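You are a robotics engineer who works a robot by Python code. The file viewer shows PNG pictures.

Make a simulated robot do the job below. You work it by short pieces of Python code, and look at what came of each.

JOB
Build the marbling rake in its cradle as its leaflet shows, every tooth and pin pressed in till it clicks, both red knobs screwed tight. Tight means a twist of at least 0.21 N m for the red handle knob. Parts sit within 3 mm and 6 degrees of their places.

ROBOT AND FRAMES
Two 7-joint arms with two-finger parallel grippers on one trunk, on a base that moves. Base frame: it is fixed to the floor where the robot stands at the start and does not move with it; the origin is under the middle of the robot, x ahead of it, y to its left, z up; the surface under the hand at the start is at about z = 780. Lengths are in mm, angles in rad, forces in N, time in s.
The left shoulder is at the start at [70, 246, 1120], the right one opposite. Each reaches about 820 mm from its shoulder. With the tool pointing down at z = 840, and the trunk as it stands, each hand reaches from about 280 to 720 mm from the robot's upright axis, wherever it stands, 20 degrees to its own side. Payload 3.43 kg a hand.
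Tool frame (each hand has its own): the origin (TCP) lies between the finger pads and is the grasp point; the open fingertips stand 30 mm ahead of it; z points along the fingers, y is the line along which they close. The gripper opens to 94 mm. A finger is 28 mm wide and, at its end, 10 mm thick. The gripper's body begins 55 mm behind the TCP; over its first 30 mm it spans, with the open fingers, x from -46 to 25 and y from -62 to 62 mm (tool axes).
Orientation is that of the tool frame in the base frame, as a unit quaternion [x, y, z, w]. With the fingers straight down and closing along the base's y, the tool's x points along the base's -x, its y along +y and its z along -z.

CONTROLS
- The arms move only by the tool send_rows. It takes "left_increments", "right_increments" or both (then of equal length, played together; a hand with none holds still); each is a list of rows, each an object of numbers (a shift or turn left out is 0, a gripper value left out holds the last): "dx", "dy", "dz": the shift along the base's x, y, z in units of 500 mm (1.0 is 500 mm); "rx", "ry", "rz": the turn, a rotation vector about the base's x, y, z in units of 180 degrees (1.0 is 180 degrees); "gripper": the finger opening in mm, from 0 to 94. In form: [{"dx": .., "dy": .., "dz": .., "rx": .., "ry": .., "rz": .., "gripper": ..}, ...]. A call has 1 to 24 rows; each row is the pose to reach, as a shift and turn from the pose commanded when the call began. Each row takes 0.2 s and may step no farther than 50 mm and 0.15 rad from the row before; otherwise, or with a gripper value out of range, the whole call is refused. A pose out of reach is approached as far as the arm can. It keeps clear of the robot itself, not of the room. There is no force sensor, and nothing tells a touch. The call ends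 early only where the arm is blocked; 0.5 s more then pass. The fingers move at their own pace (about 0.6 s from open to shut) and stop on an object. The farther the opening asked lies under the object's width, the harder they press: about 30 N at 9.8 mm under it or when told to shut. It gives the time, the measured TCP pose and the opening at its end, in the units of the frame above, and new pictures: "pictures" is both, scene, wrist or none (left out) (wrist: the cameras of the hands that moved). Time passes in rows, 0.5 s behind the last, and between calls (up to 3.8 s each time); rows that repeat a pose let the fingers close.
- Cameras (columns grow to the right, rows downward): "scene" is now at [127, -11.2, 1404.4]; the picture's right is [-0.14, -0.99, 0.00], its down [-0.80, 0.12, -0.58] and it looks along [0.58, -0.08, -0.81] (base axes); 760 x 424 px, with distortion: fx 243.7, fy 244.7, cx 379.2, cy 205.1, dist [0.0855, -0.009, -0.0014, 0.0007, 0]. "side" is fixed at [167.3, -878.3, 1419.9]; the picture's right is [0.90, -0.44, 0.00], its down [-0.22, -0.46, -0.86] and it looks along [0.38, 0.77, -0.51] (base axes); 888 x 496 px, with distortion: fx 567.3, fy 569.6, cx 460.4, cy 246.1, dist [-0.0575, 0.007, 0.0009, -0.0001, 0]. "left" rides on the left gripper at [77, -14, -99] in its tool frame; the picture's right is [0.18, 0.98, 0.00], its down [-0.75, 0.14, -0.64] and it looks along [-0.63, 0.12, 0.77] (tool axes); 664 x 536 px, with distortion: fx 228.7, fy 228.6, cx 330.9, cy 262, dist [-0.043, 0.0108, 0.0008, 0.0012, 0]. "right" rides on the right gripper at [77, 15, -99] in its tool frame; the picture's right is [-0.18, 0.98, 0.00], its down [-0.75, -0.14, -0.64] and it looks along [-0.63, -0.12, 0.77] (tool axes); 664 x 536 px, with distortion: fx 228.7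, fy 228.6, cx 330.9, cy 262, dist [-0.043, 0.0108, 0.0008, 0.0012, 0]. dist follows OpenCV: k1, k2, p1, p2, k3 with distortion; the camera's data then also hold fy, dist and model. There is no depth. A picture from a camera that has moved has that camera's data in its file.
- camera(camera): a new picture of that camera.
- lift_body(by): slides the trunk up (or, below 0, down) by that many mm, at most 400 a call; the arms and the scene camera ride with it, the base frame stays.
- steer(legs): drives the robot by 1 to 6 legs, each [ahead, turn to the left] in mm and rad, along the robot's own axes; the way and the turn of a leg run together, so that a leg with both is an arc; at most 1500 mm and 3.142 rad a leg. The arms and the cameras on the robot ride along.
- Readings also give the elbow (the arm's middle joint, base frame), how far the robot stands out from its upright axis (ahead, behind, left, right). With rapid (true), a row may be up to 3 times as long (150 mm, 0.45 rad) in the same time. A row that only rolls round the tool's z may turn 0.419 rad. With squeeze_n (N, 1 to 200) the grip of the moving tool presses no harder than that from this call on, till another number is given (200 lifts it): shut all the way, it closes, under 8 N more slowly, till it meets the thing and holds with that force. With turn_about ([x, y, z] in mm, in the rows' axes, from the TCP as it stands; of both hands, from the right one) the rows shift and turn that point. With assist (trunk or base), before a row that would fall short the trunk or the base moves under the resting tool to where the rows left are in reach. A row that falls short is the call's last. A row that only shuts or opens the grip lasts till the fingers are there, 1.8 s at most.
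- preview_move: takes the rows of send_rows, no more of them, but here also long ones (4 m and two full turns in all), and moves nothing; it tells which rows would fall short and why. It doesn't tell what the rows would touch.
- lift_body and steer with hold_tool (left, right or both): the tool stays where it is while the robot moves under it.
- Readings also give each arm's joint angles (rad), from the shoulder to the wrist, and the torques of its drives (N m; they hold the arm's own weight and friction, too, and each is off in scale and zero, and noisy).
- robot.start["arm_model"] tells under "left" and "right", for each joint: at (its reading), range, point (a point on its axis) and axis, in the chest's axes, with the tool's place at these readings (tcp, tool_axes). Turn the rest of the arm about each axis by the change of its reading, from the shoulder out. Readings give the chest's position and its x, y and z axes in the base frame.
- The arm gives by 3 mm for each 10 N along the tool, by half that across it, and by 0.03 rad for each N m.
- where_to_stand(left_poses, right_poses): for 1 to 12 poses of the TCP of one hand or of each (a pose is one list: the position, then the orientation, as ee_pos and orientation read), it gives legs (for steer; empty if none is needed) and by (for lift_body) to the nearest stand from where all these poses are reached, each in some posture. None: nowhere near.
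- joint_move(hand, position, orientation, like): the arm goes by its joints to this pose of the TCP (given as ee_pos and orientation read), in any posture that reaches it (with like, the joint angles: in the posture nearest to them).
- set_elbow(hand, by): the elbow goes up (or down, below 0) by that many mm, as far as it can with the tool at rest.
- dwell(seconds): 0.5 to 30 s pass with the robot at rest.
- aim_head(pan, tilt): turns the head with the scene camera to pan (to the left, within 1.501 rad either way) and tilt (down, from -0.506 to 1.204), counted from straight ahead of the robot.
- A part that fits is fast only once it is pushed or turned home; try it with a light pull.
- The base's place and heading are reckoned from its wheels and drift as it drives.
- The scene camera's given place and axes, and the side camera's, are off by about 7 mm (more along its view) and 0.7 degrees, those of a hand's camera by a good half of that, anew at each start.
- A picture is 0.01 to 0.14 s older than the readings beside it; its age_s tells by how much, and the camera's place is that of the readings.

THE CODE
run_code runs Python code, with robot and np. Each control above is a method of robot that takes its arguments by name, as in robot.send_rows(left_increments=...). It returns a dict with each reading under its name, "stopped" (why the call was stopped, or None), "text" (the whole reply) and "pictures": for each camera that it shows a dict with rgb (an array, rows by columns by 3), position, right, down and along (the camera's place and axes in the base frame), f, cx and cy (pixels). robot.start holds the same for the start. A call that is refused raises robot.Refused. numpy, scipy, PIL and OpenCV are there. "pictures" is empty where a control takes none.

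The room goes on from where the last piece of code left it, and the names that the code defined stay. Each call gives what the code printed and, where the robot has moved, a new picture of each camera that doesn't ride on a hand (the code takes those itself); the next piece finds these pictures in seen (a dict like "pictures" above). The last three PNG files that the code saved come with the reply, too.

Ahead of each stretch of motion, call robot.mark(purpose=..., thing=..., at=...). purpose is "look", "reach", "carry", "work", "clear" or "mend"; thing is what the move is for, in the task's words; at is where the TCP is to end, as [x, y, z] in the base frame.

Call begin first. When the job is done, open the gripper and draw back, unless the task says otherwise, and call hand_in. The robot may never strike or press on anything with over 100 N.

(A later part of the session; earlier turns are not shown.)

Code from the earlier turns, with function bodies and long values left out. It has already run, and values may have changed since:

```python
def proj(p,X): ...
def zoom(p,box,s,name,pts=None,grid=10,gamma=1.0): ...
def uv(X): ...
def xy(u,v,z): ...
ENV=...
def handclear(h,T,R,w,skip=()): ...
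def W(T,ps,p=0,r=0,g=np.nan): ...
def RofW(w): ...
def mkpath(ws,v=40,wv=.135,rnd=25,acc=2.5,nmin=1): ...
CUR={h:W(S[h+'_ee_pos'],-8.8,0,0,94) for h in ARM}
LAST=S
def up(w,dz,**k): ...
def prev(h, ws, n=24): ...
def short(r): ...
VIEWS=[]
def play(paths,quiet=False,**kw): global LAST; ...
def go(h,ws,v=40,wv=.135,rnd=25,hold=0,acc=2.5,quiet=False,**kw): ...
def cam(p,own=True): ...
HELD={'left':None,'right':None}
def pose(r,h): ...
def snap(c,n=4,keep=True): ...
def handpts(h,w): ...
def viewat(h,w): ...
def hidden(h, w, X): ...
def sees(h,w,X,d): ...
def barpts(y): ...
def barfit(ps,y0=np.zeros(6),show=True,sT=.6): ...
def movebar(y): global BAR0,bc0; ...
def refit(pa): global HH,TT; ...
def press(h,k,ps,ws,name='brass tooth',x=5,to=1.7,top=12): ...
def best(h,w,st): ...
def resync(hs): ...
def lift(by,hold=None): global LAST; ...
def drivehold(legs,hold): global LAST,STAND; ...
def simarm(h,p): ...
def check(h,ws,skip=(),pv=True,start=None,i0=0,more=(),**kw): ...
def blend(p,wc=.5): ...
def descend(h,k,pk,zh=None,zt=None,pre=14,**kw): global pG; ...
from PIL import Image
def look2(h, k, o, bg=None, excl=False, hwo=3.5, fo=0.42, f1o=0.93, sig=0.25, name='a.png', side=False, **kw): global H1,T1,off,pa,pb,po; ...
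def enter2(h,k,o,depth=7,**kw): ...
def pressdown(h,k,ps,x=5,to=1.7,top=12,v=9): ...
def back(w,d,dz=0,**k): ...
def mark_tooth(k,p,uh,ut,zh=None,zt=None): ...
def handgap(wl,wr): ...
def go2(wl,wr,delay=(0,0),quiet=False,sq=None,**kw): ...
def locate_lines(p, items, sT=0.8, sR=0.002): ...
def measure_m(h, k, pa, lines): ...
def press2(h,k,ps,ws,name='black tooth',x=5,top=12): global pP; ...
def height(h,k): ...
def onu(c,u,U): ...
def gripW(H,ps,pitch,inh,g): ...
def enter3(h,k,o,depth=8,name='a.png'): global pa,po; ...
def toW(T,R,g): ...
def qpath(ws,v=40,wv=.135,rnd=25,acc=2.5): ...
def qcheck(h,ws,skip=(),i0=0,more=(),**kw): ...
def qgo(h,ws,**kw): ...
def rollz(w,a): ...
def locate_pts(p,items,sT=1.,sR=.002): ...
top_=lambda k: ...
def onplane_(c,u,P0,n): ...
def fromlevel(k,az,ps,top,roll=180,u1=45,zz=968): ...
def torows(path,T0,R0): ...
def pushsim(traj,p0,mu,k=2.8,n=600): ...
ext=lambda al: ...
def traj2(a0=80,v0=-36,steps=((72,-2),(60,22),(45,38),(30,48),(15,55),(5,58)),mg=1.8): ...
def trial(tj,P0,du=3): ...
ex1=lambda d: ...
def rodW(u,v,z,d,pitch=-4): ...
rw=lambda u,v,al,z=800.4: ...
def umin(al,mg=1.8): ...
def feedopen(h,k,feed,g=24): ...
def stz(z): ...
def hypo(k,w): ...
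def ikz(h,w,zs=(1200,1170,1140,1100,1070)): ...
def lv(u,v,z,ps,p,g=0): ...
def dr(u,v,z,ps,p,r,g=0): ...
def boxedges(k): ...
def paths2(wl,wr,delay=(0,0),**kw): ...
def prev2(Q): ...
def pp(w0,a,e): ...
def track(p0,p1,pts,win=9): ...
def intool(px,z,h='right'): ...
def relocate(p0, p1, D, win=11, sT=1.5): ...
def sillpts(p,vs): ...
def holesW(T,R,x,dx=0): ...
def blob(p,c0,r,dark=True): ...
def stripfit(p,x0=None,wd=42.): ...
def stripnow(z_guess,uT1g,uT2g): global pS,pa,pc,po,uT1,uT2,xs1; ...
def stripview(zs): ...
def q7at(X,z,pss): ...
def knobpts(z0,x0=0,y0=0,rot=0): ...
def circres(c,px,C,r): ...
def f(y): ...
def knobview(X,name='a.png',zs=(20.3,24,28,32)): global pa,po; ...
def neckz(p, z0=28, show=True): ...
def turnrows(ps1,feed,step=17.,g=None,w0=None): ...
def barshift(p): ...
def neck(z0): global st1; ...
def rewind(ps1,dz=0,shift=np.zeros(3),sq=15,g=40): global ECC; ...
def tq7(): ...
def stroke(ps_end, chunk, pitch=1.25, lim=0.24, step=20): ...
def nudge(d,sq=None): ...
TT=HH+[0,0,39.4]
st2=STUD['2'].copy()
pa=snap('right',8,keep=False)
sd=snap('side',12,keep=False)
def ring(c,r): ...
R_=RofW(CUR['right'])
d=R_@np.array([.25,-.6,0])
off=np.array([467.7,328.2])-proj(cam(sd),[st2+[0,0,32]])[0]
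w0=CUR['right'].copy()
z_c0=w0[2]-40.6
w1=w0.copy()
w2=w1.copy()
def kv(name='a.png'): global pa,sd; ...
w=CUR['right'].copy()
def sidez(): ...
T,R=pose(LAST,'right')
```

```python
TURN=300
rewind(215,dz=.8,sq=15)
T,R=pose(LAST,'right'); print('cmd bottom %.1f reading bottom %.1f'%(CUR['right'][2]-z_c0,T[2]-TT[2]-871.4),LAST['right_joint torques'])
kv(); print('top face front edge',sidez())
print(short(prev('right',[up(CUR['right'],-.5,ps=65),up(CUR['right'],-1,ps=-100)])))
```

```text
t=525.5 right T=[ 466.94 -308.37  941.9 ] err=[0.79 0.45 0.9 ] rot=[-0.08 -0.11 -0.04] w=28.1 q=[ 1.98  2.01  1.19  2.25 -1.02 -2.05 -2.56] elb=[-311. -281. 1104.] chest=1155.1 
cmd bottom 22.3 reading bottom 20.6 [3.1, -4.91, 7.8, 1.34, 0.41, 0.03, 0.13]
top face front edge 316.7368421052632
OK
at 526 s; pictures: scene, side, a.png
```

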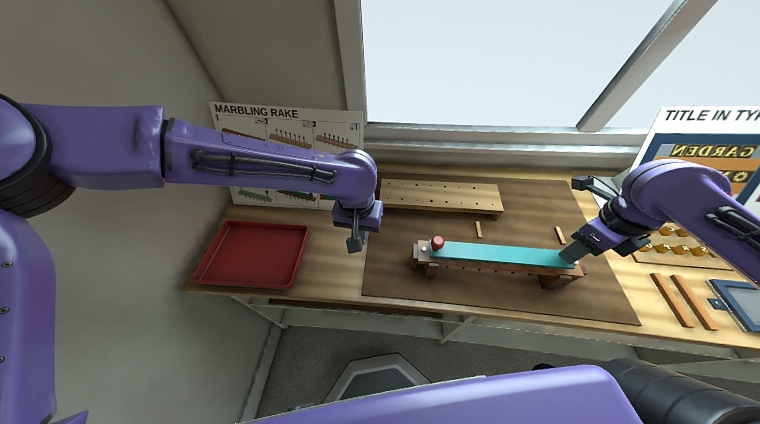

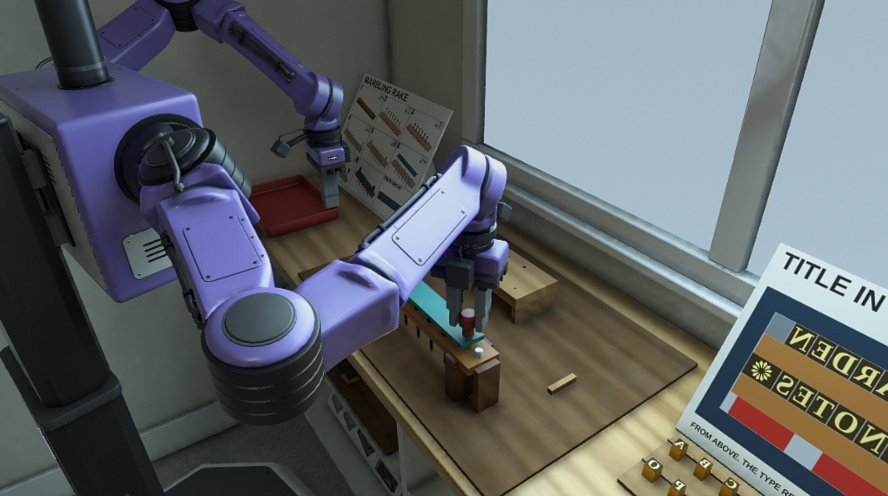

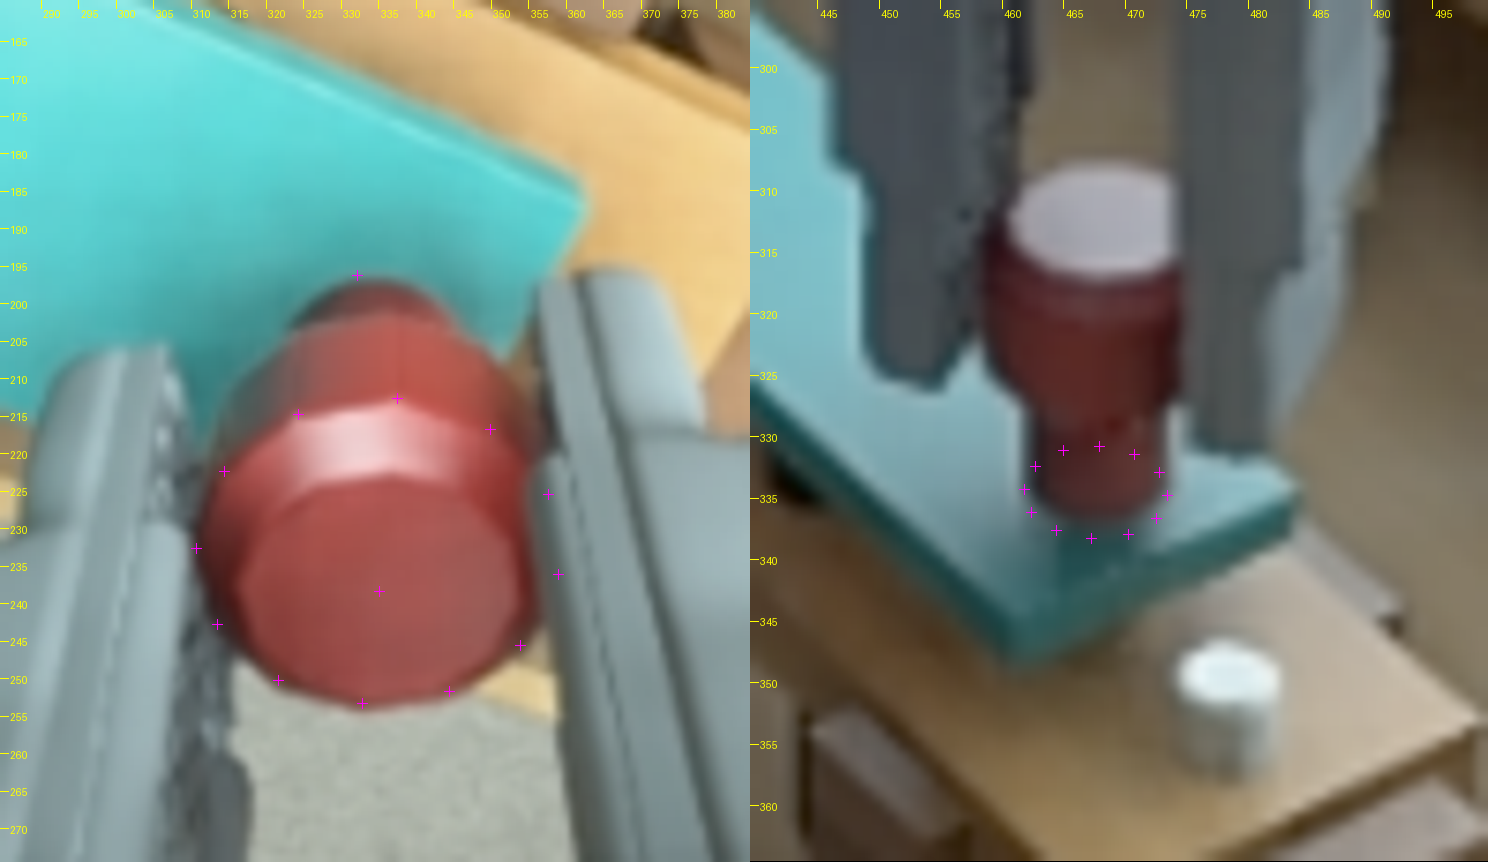

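```python
play({'right':turnrows(-100,1.2,step=22)}); TURN+=315
print('torque',tq7(),'width',LAST['right_gripper_width'])
if tq7()<.24 and LAST['right_gripper_width']<28.5:
    rewind(230,dz=.4,sq=15)
    print(LAST['right_joint torques'])
    kv(); print('top face front edge',sidez())
    print(short(prev('right',[up(CUR['right'],-.5,ps=65),up(CUR['right'],-1,ps=-100)])))
```

```text
t=529.3 right T=[ 466.64 -308.97  943.  ] err=[ 0.49 -0.16  3.2 ] rot=[ 0.09 -0.02  0.16] w=28.1 q=[ 1.32  1.97  1.7   2.25 -1.03 -1.71  2.78] elb=[-305. -281. 1180.] chest=1155.1 
torque 0.16 width 28.1
t=534.7 right T=[ 466.05 -309.08  943.5 ] err=[-0.1  -0.26  3.3 ] rot=[-0.1   0.13 -0.22] w=28.1 q=[ 2.    2.01  1.18  2.25 -1.01 -2.07 -2.81] elb=[-307. -278. 1101.] chest=1152.6 
[2.4, -4.64, 7.73, 1.15, 0.24, -0.25, 0.11]
top face front edge 317.47899159663865
OK
at 535 s; pictures: scene, side, a.png
```

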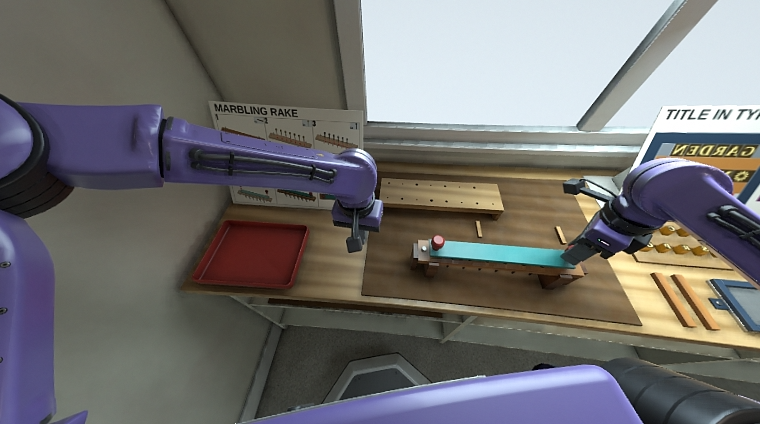

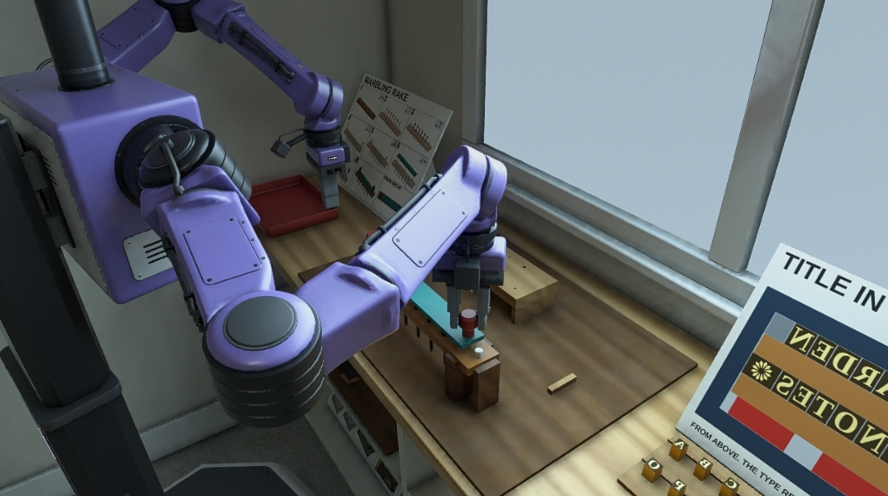

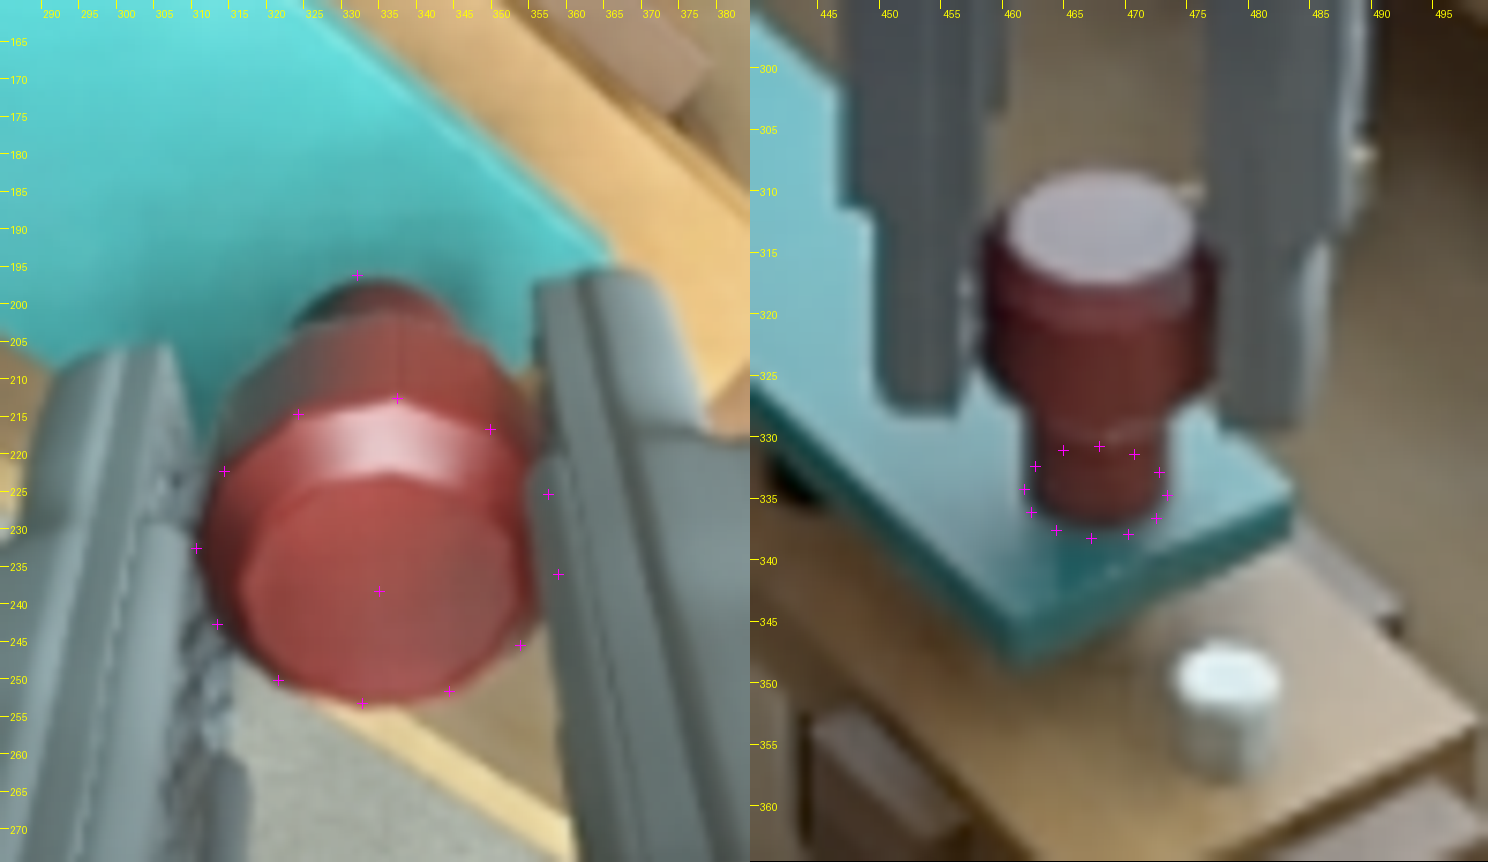

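```python
play({'right':turnrows(-100,1.2,step=22)}); TURN+=330
print('torque',tq7(),'width',LAST['right_gripper_width'])
if tq7()<.24 and LAST['right_gripper_width']<28.5:
    rewind(230,dz=.3,sq=15)
    print(LAST['right_joint torques'])
    kv(); print('top face front edge',sidez(),TURN)
```

```text
t=538.6 right T=[ 466.04 -308.08  942.1 ] err=[-0.11  0.74  3.1 ] rot=[ 0.01  0.06 -0.  ] w=28.1 q=[ 1.31  1.98  1.72  2.25 -1.02 -1.72  2.78] elb=[-307. -286. 1176.] chest=1152.6 
torque 0.15 width 28.1
t=544.0 right T=[ 466.34 -308.57  942.4 ] err=[0.19 0.24 3.1 ] rot=[-0.04  0.03 -0.07] w=28.1 q=[ 1.97  2.01  1.2   2.25 -1.02 -2.05 -2.83] elb=[-310. -280. 1106.] chest=1152.6 
[3.34, -4.45, 7.92, 1.04, -0.01, -0.19, 0.02]
top face front edge 317.8160621761658 945
at 544 s; pictures: scene, side, a.png
```

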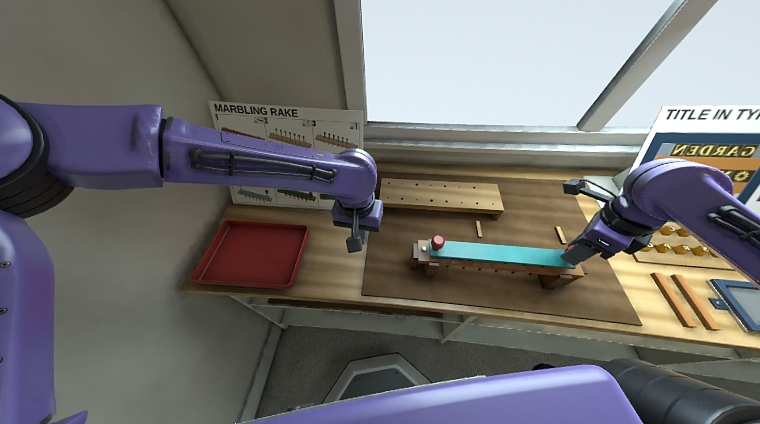

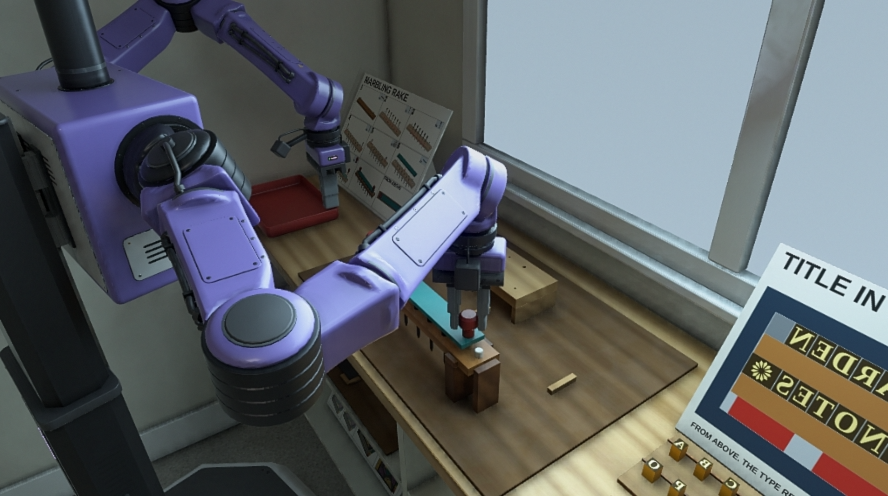

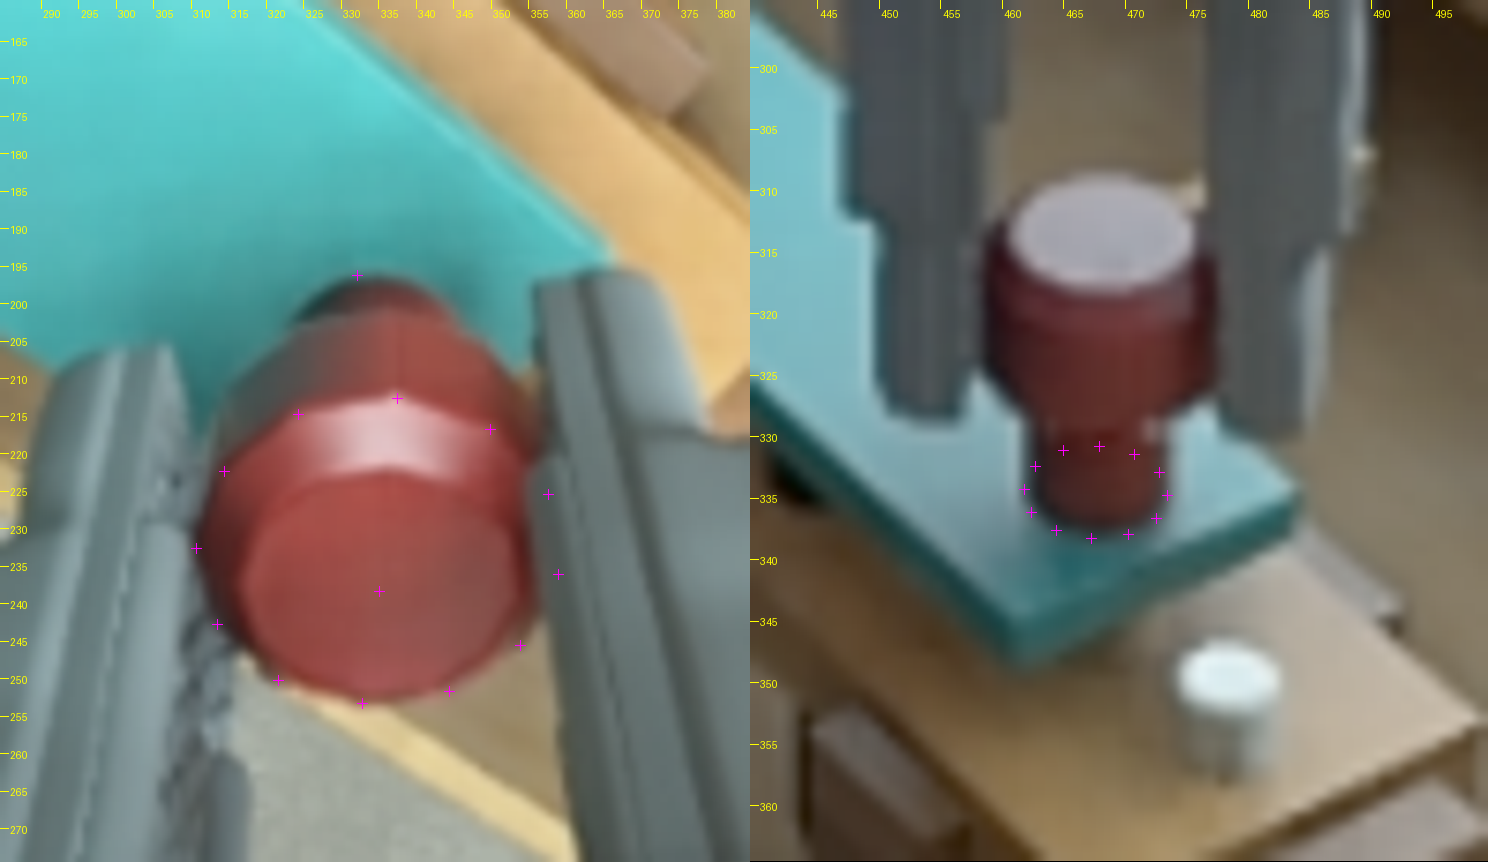

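```python
p0=CUR['right'][3]
hit=stroke(-100,165,pitch=1.25,lim=.24,step=21); TURN+=p0-CUR['right'][3]
if not hit:
    rewind(230,dz=.3,sq=15)
    print(LAST['right_joint torques'])
kv(); print('top face front edge',sidez(),TURN)
```

```text
heading 65 torque 0.14 lag -0.05 width 28.1 dz 3.1
heading -100 torque 0.04 lag 0.16 width 28.1 dz 3.3
t=554.8 right T=[ 466.34 -308.47  941.1 ] err=[0.19 0.34 2.64] rot=[-0.04  0.03 -0.07] w=28.1 q=[ 2.    2.01  1.16  2.24 -1.03 -2.05 -2.82] elb=[-308. -278. 1104.] chest=1154.9 
[2.71, -5.95, 6.6, 1.33, 0.62, 0.32, 0.06]
top face front edge 318.38958333333335 1275.0
at 555 s; pictures: scene, side, a.png
```

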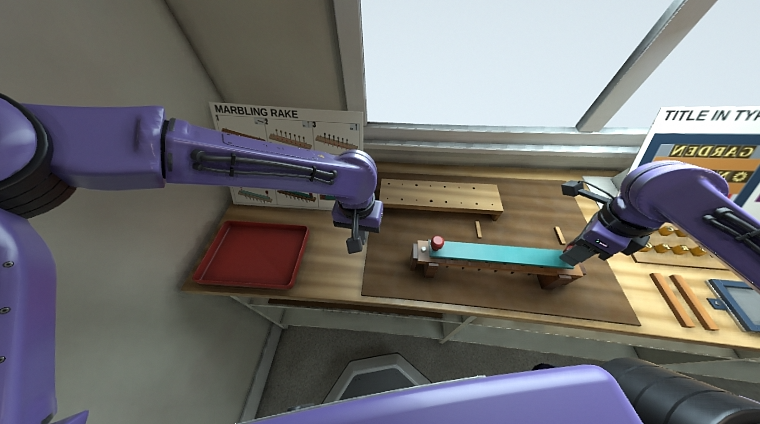

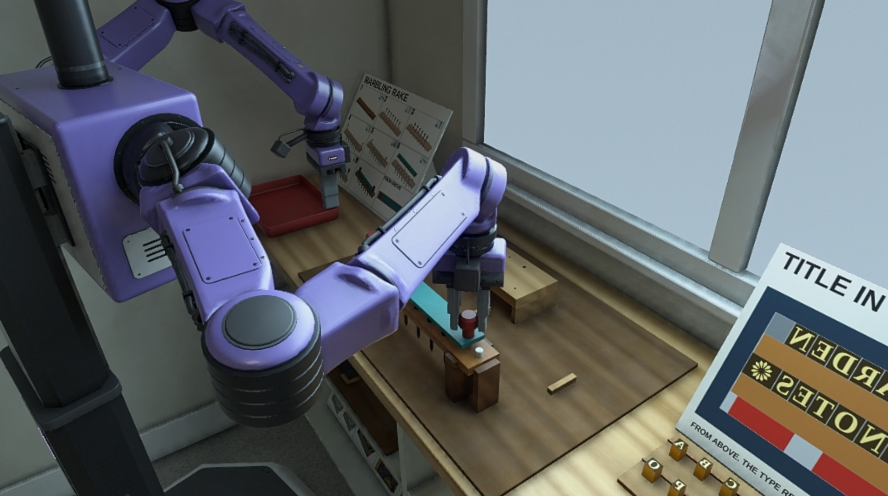

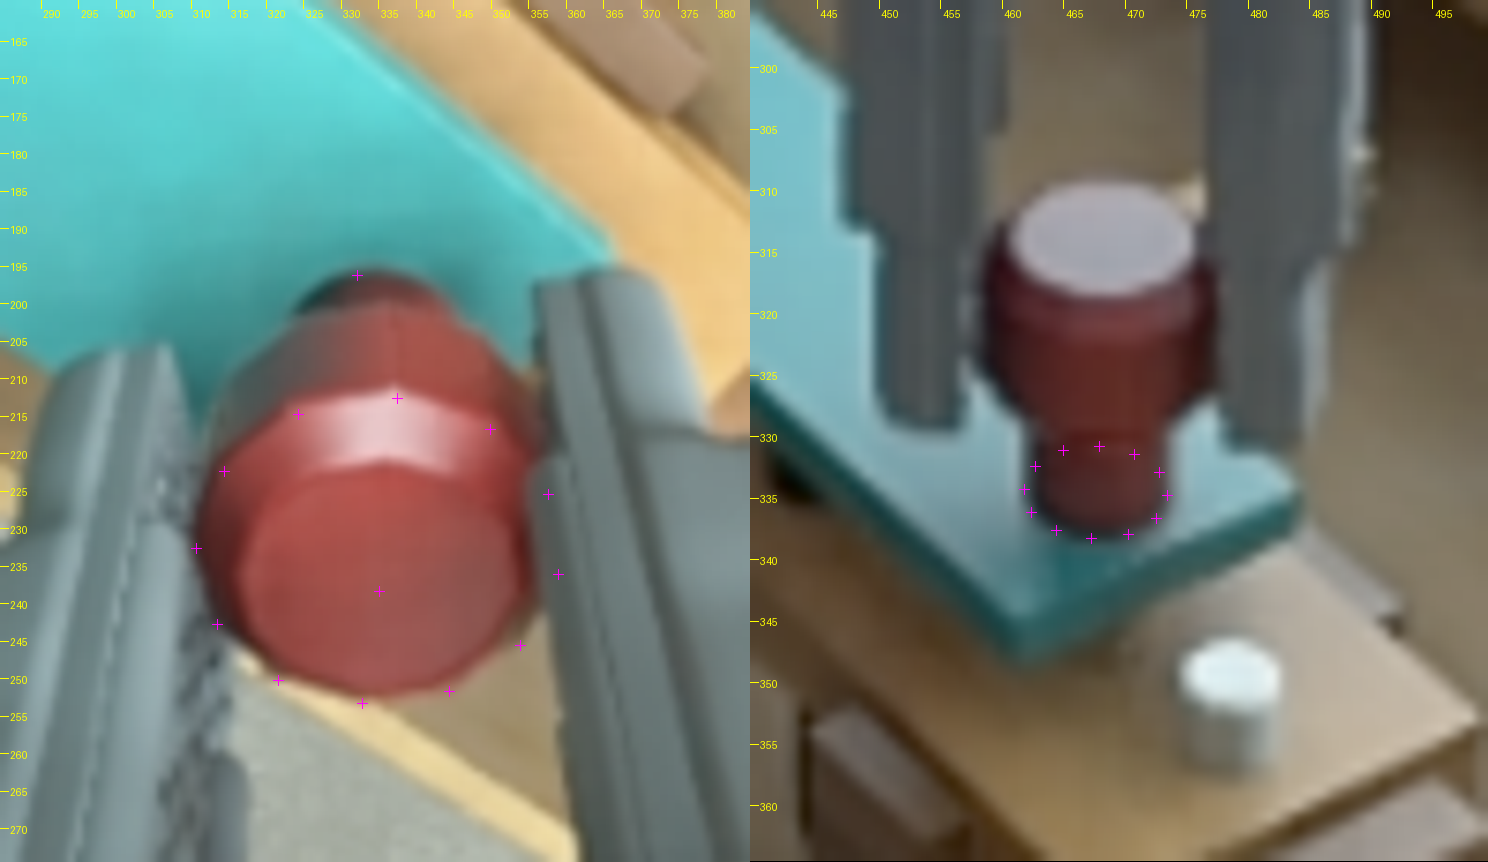

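```python
ECC=np.array([.4,0,0]); p0=CUR['right'][3]
hit=stroke(100,130,pitch=1.2,lim=.24,step=20)
if not hit: hit=stroke(-50,30,pitch=1.0,lim=.24,step=15)
TURN+=p0-CUR['right'][3]; print(TURN,hit,LAST['right_joint torques'])
kv()
```

```text
heading 100 torque 0.15 lag -0.24 width 28.1 dz 2.7
heading 70 torque 0.21 lag -0.15 width 28.1 dz 2.7
heading 40 torque 0.40 lag 0.30 width 28.4 dz 2.0
1465.0 True [2.09, -0.39, 6.69, 0.58, 0.74, 0.23, 0.4]
at 559 s; pictures: scene, side, a.png
```

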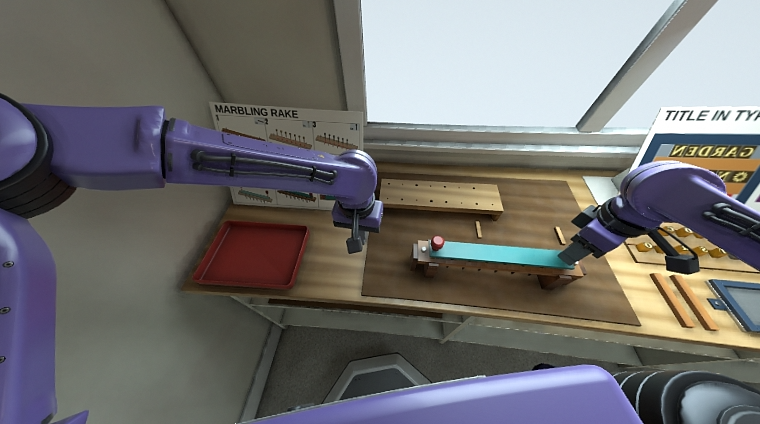

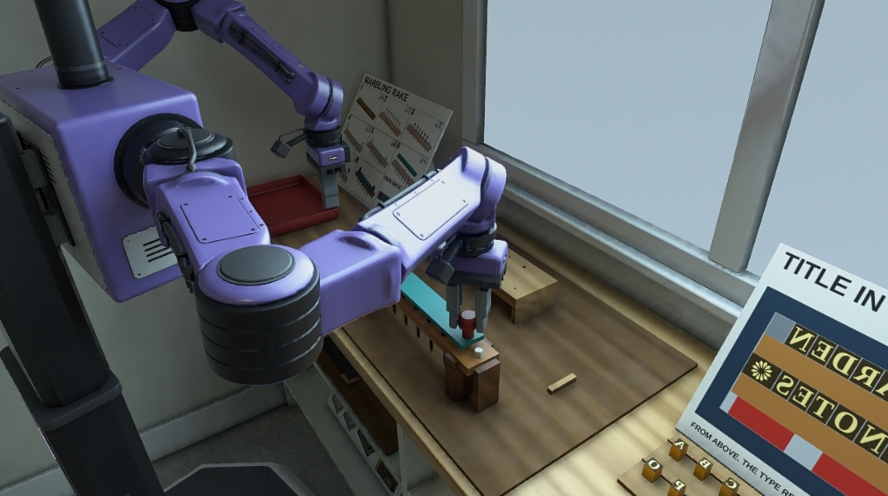

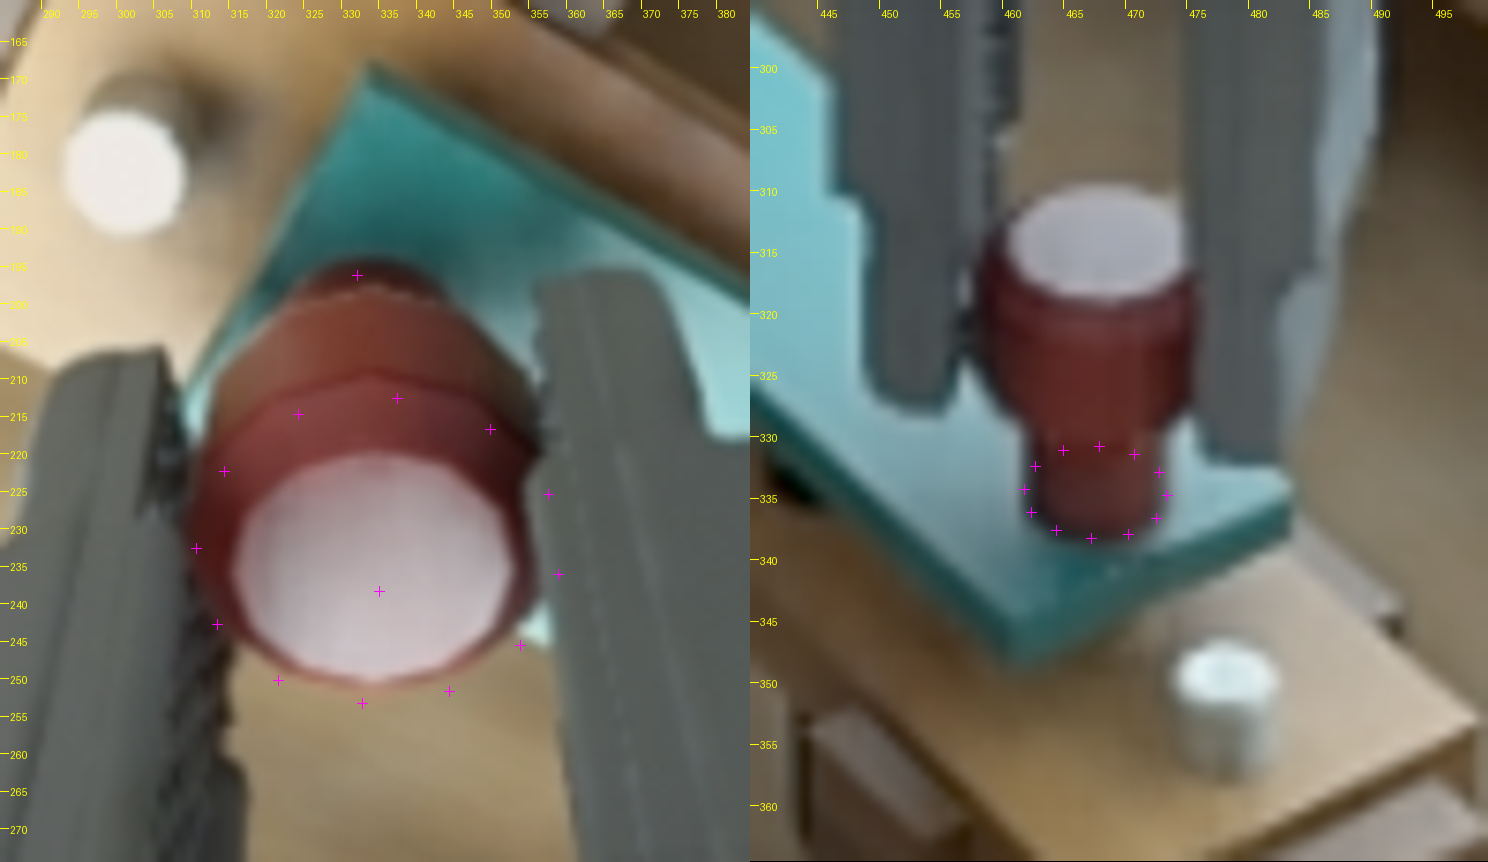

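```python
nudge(10,sq=30)
if tq7()<.5: nudge(7)
kv()
```

```text
heading 30 torque 0.59 lag 0.57 width 28.1 [1.2, 0.64, 5.76, 0.92, 1.09, 0.34, 0.59]
at 561 s; pictures: scene, side, a.png
```

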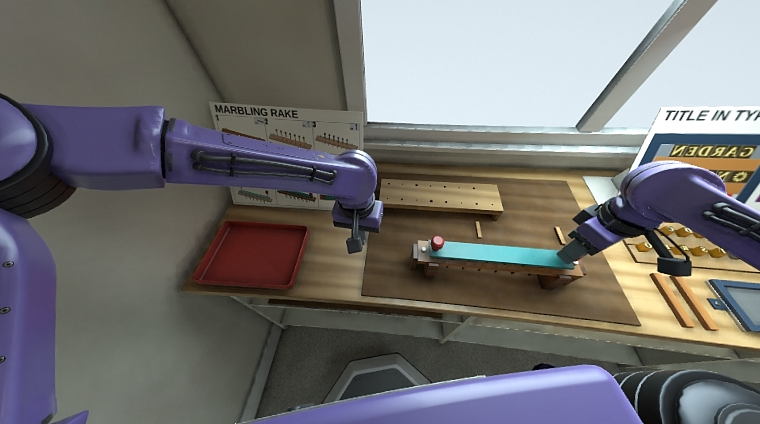

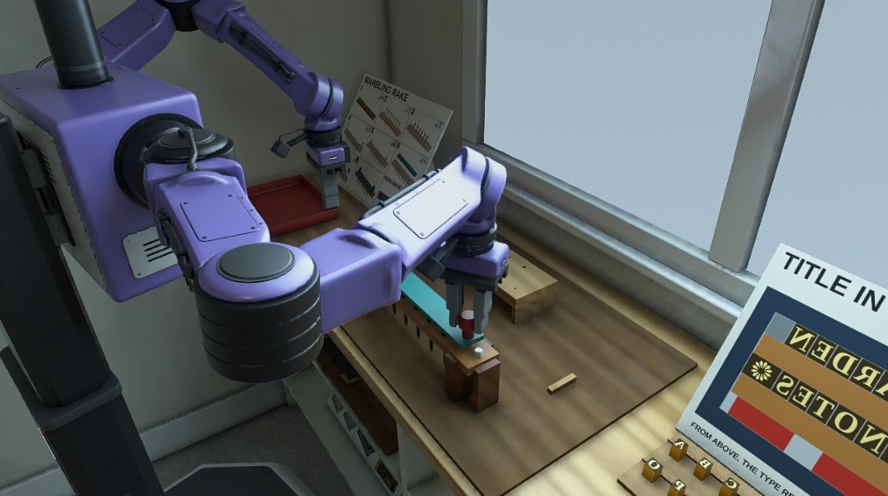

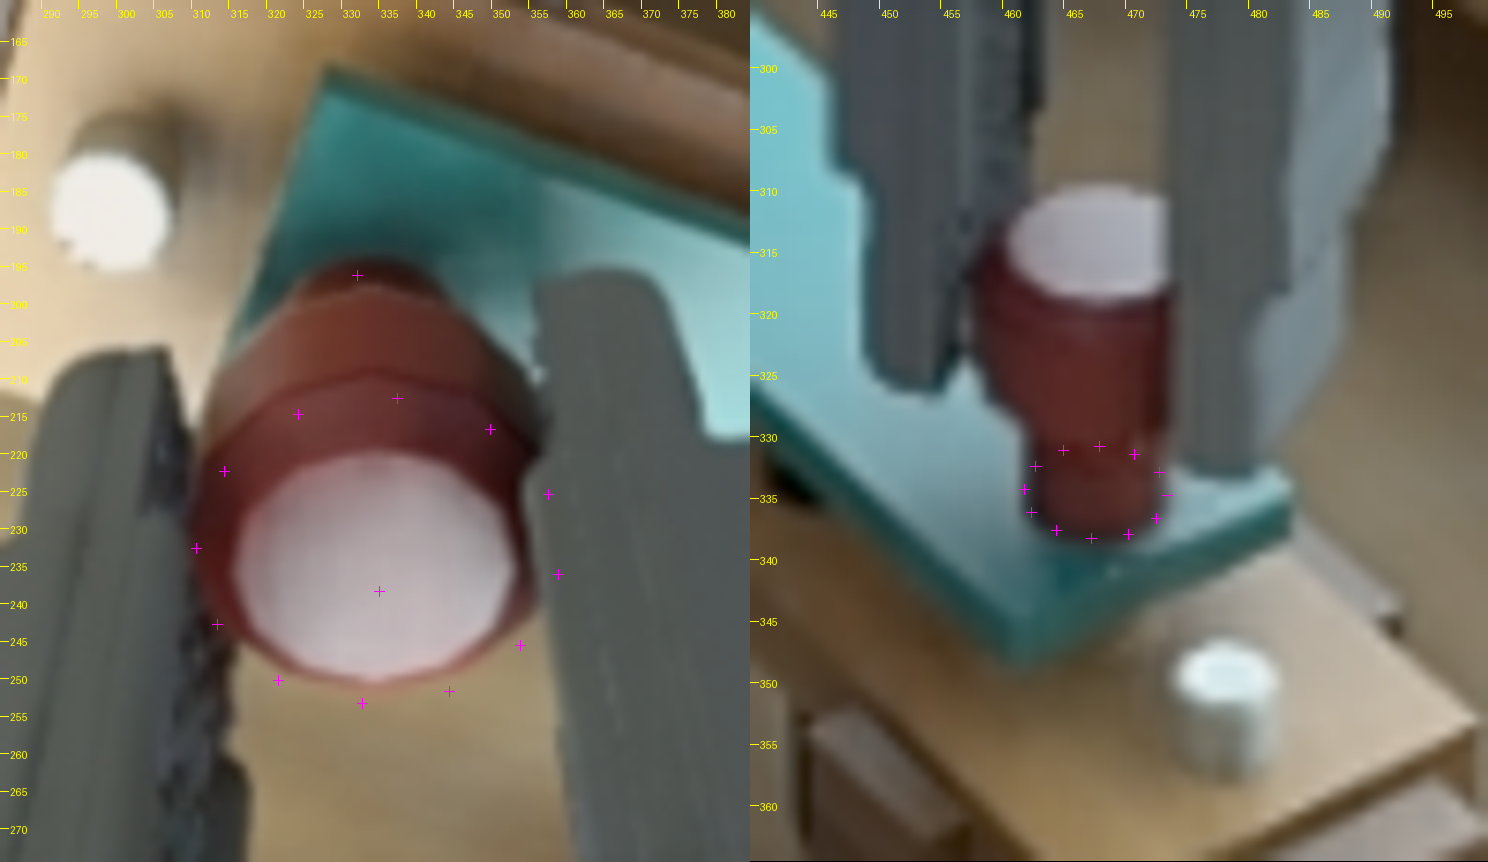

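```python
HELD['right']=None
U=uv(st2); ENV['knob2']=(U[0]-15.5,U[0]+15.5,U[1]-15.5,U[1]+15.5,891,932)
w0=CUR['right'].copy()
wa=up(w0,55,g=50); wb=W(xy(-25,-205,1035),15,0,0,50)
ok=check('right',[up(w0,4,g=50),wa,wb],rnd=20,v=35,i0=3)
if ok:
    robot.mark(purpose='clear',thing='second red knob',at=[float(x) for x in wb[:3]])
    p=mkpath([up(w0,0,g=50),wa,wb],v=35,rnd=20)
    play({'right':np.vstack([[up(w0,0,g=50)],p])})
    pa=snap('right',6,keep=False); Image.fromarray(pa['rgb']).resize((1162,938),Image.BICUBIC).save('r.png')
    sd=snap('side',10,keep=False); zoom(sd,(335,200,575,425),4.5,'s.png',grid=0,gamma=.75)
    sc=snap('scene',10,keep=False); zoom(sc,(370,165,610,305),7,'c.png',grid=0,gamma=.8)
```

```text
7 rows; fingers 45.1 knob2 @3; body 130.1 knob2 @3 arm 147 q [ 1.55  2.12  1.81  2.19 -0.68 -2.16  0.8 ] True OK
t=562.9 right T=[ 447.47 -370.57 1037.  ] err=[-0.19  0.84  2.  ] rot=[0.  0.  0.1] w=50.3 q=[ 1.54  2.13  1.82  2.19 -0.67 -2.16  0.8 ] elb=[-355. -273. 1166.] chest=1154.9
at 563 s; pictures: scene, side, r.png, s.png, c.png
```

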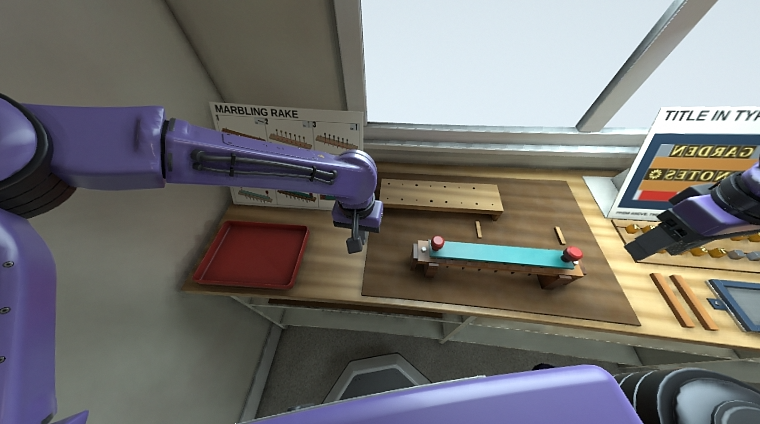

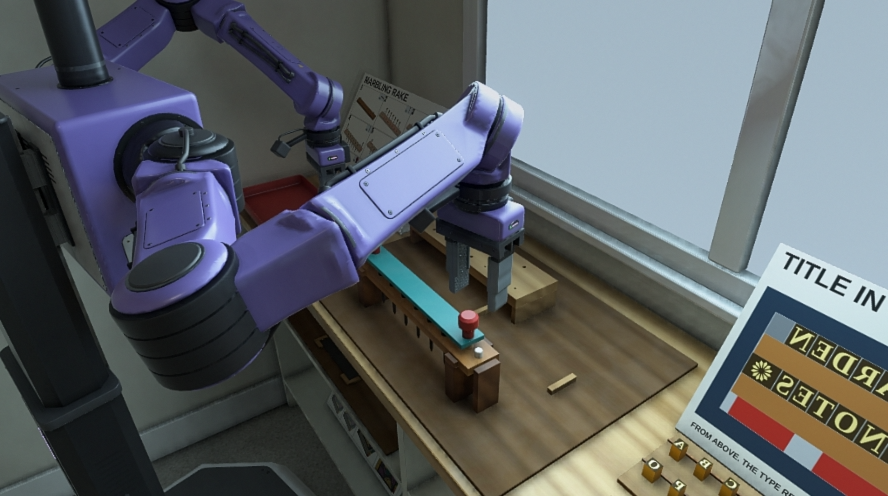

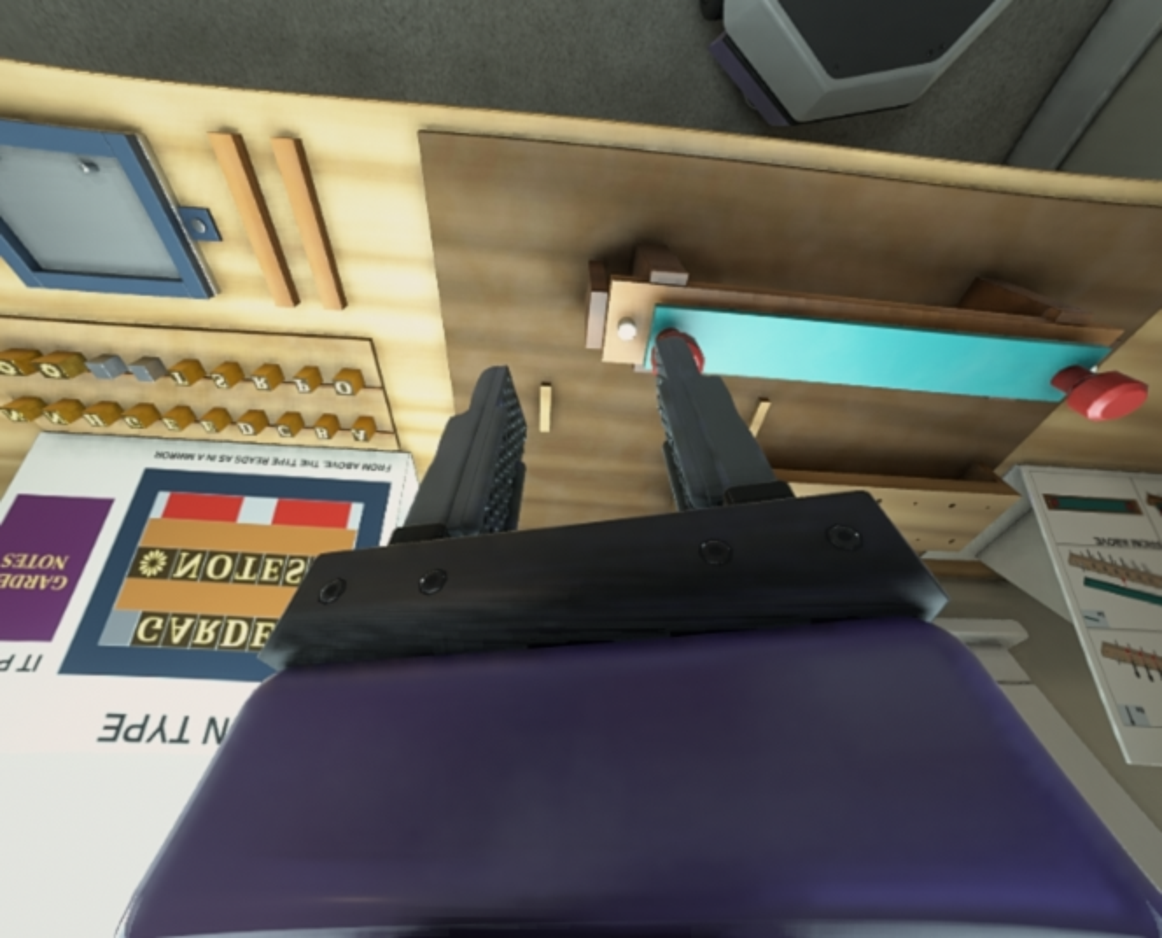

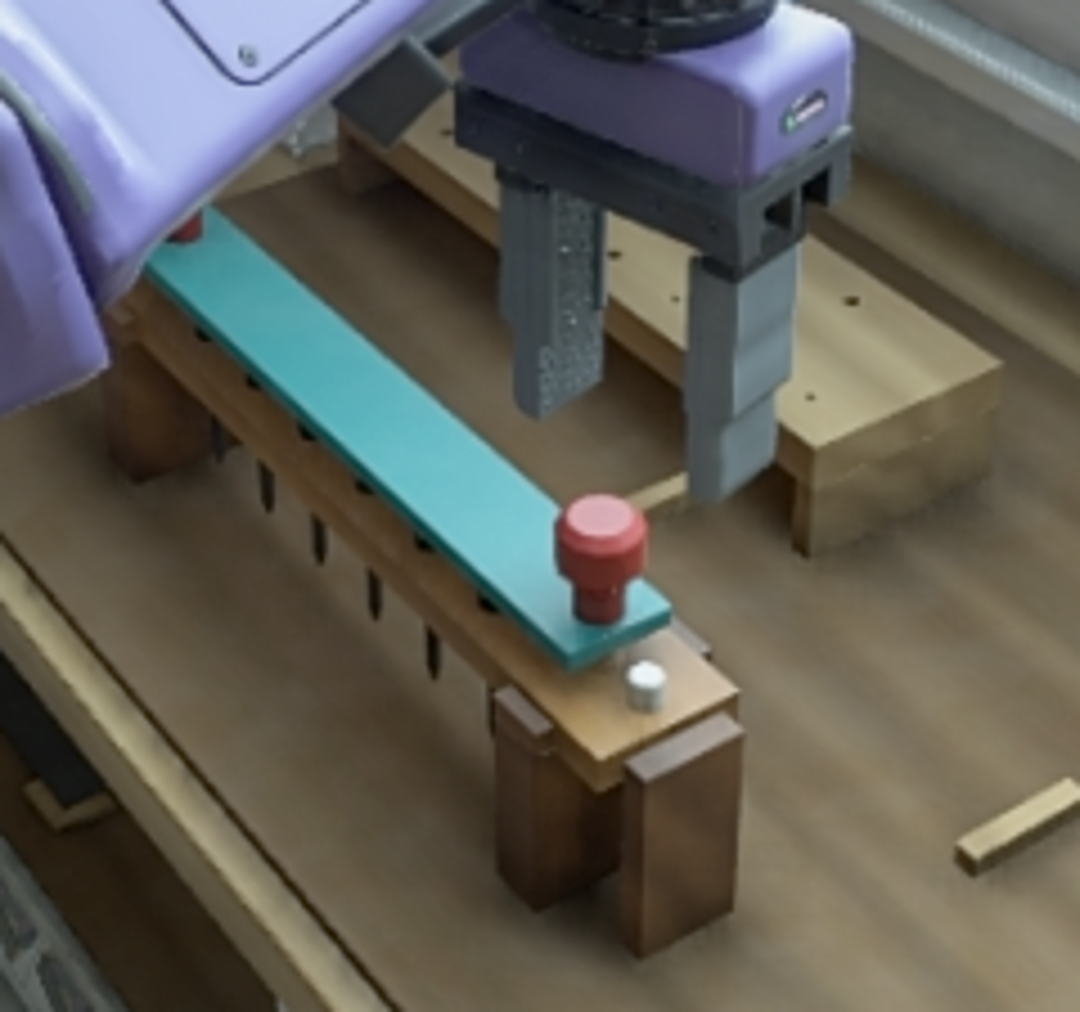

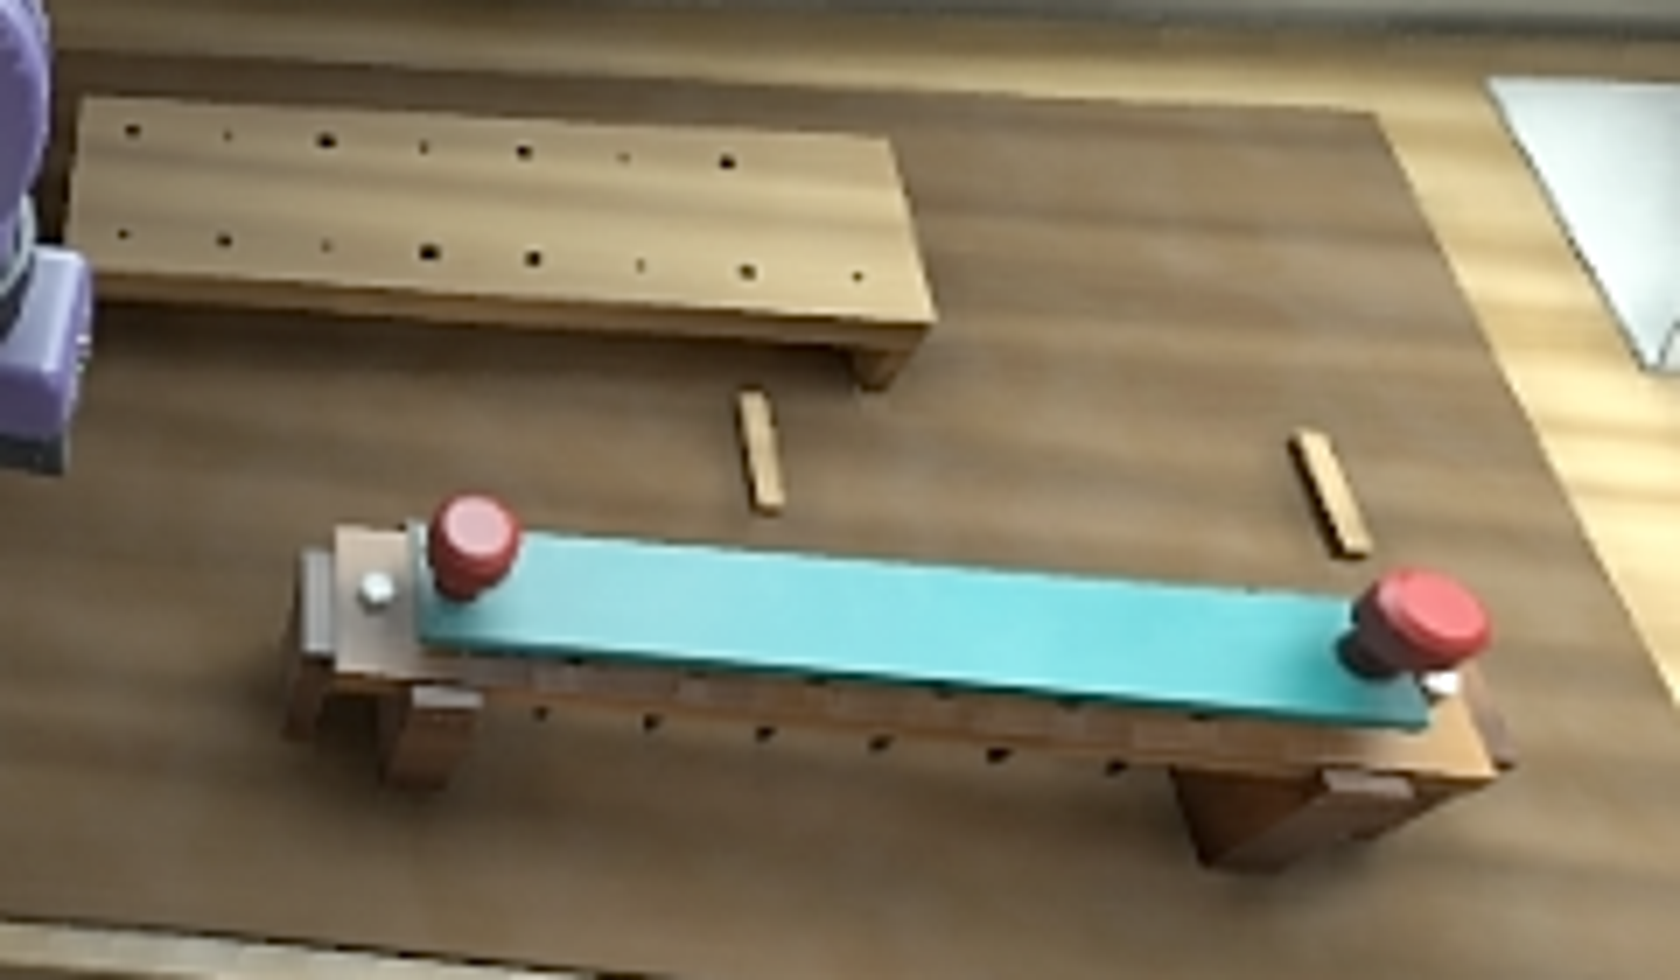

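```python
import os
print([f for f in os.listdir('.') if f.endswith('.png')])
# stored views in which the leaflet is largest
C=xy(230,560,900)
rows=[]
for i,p in enumerate(VIEWS):
    try:
        c=cam(p); d=C-c['position']; z=d@c['along']
        if z>0:
            u=proj(c,[C])[0]; H,Wd=p['rgb'].shape[:2]
            if 60<u[0]<Wd-60 and 40<u[1]<H-40: rows.append((round(np.linalg.norm(d)),i,p['cam'],u.round()))
    except Exception as e: pass
print(sorted(rows,key=lambda r:r[0])[:12])
pl=snap('left',6,keep=False); Image.fromarray(pl['rgb']).rotate(180).resize((1162,938),Image.BICUBIC).save('l.png')
a=robot.start['pictures']['side']['rgb']; b=sd['rgb']
Image.fromarray(np.vstack([a,b])).save('cmp.png')
print(handclear('left',CUR['left'][:3],RofW(CUR['left']),50))
```

```text
['left0.png', 'r.png', 'a.png', 'c.png', 's.png', 'side0.png', 'right0.png', 'l.png', 'scene0.png', 'b.png']
[(374, 17, 'left', array([247., 421.])), (464, 2, 'left', array([454., 187.])), (782, 24, 'right', array([576., 409.])), (803, 0, 'scene', array([179., 200.])), (1467, 1, 'side', array([378., 151.])), (1467, 8, 'side', array([378., 151.]))]
((np.float64(100.1), 'ce1'), (np.float64(129.2), 'knob1'))
at 563 s; pictures: l.png, cmp.png
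```

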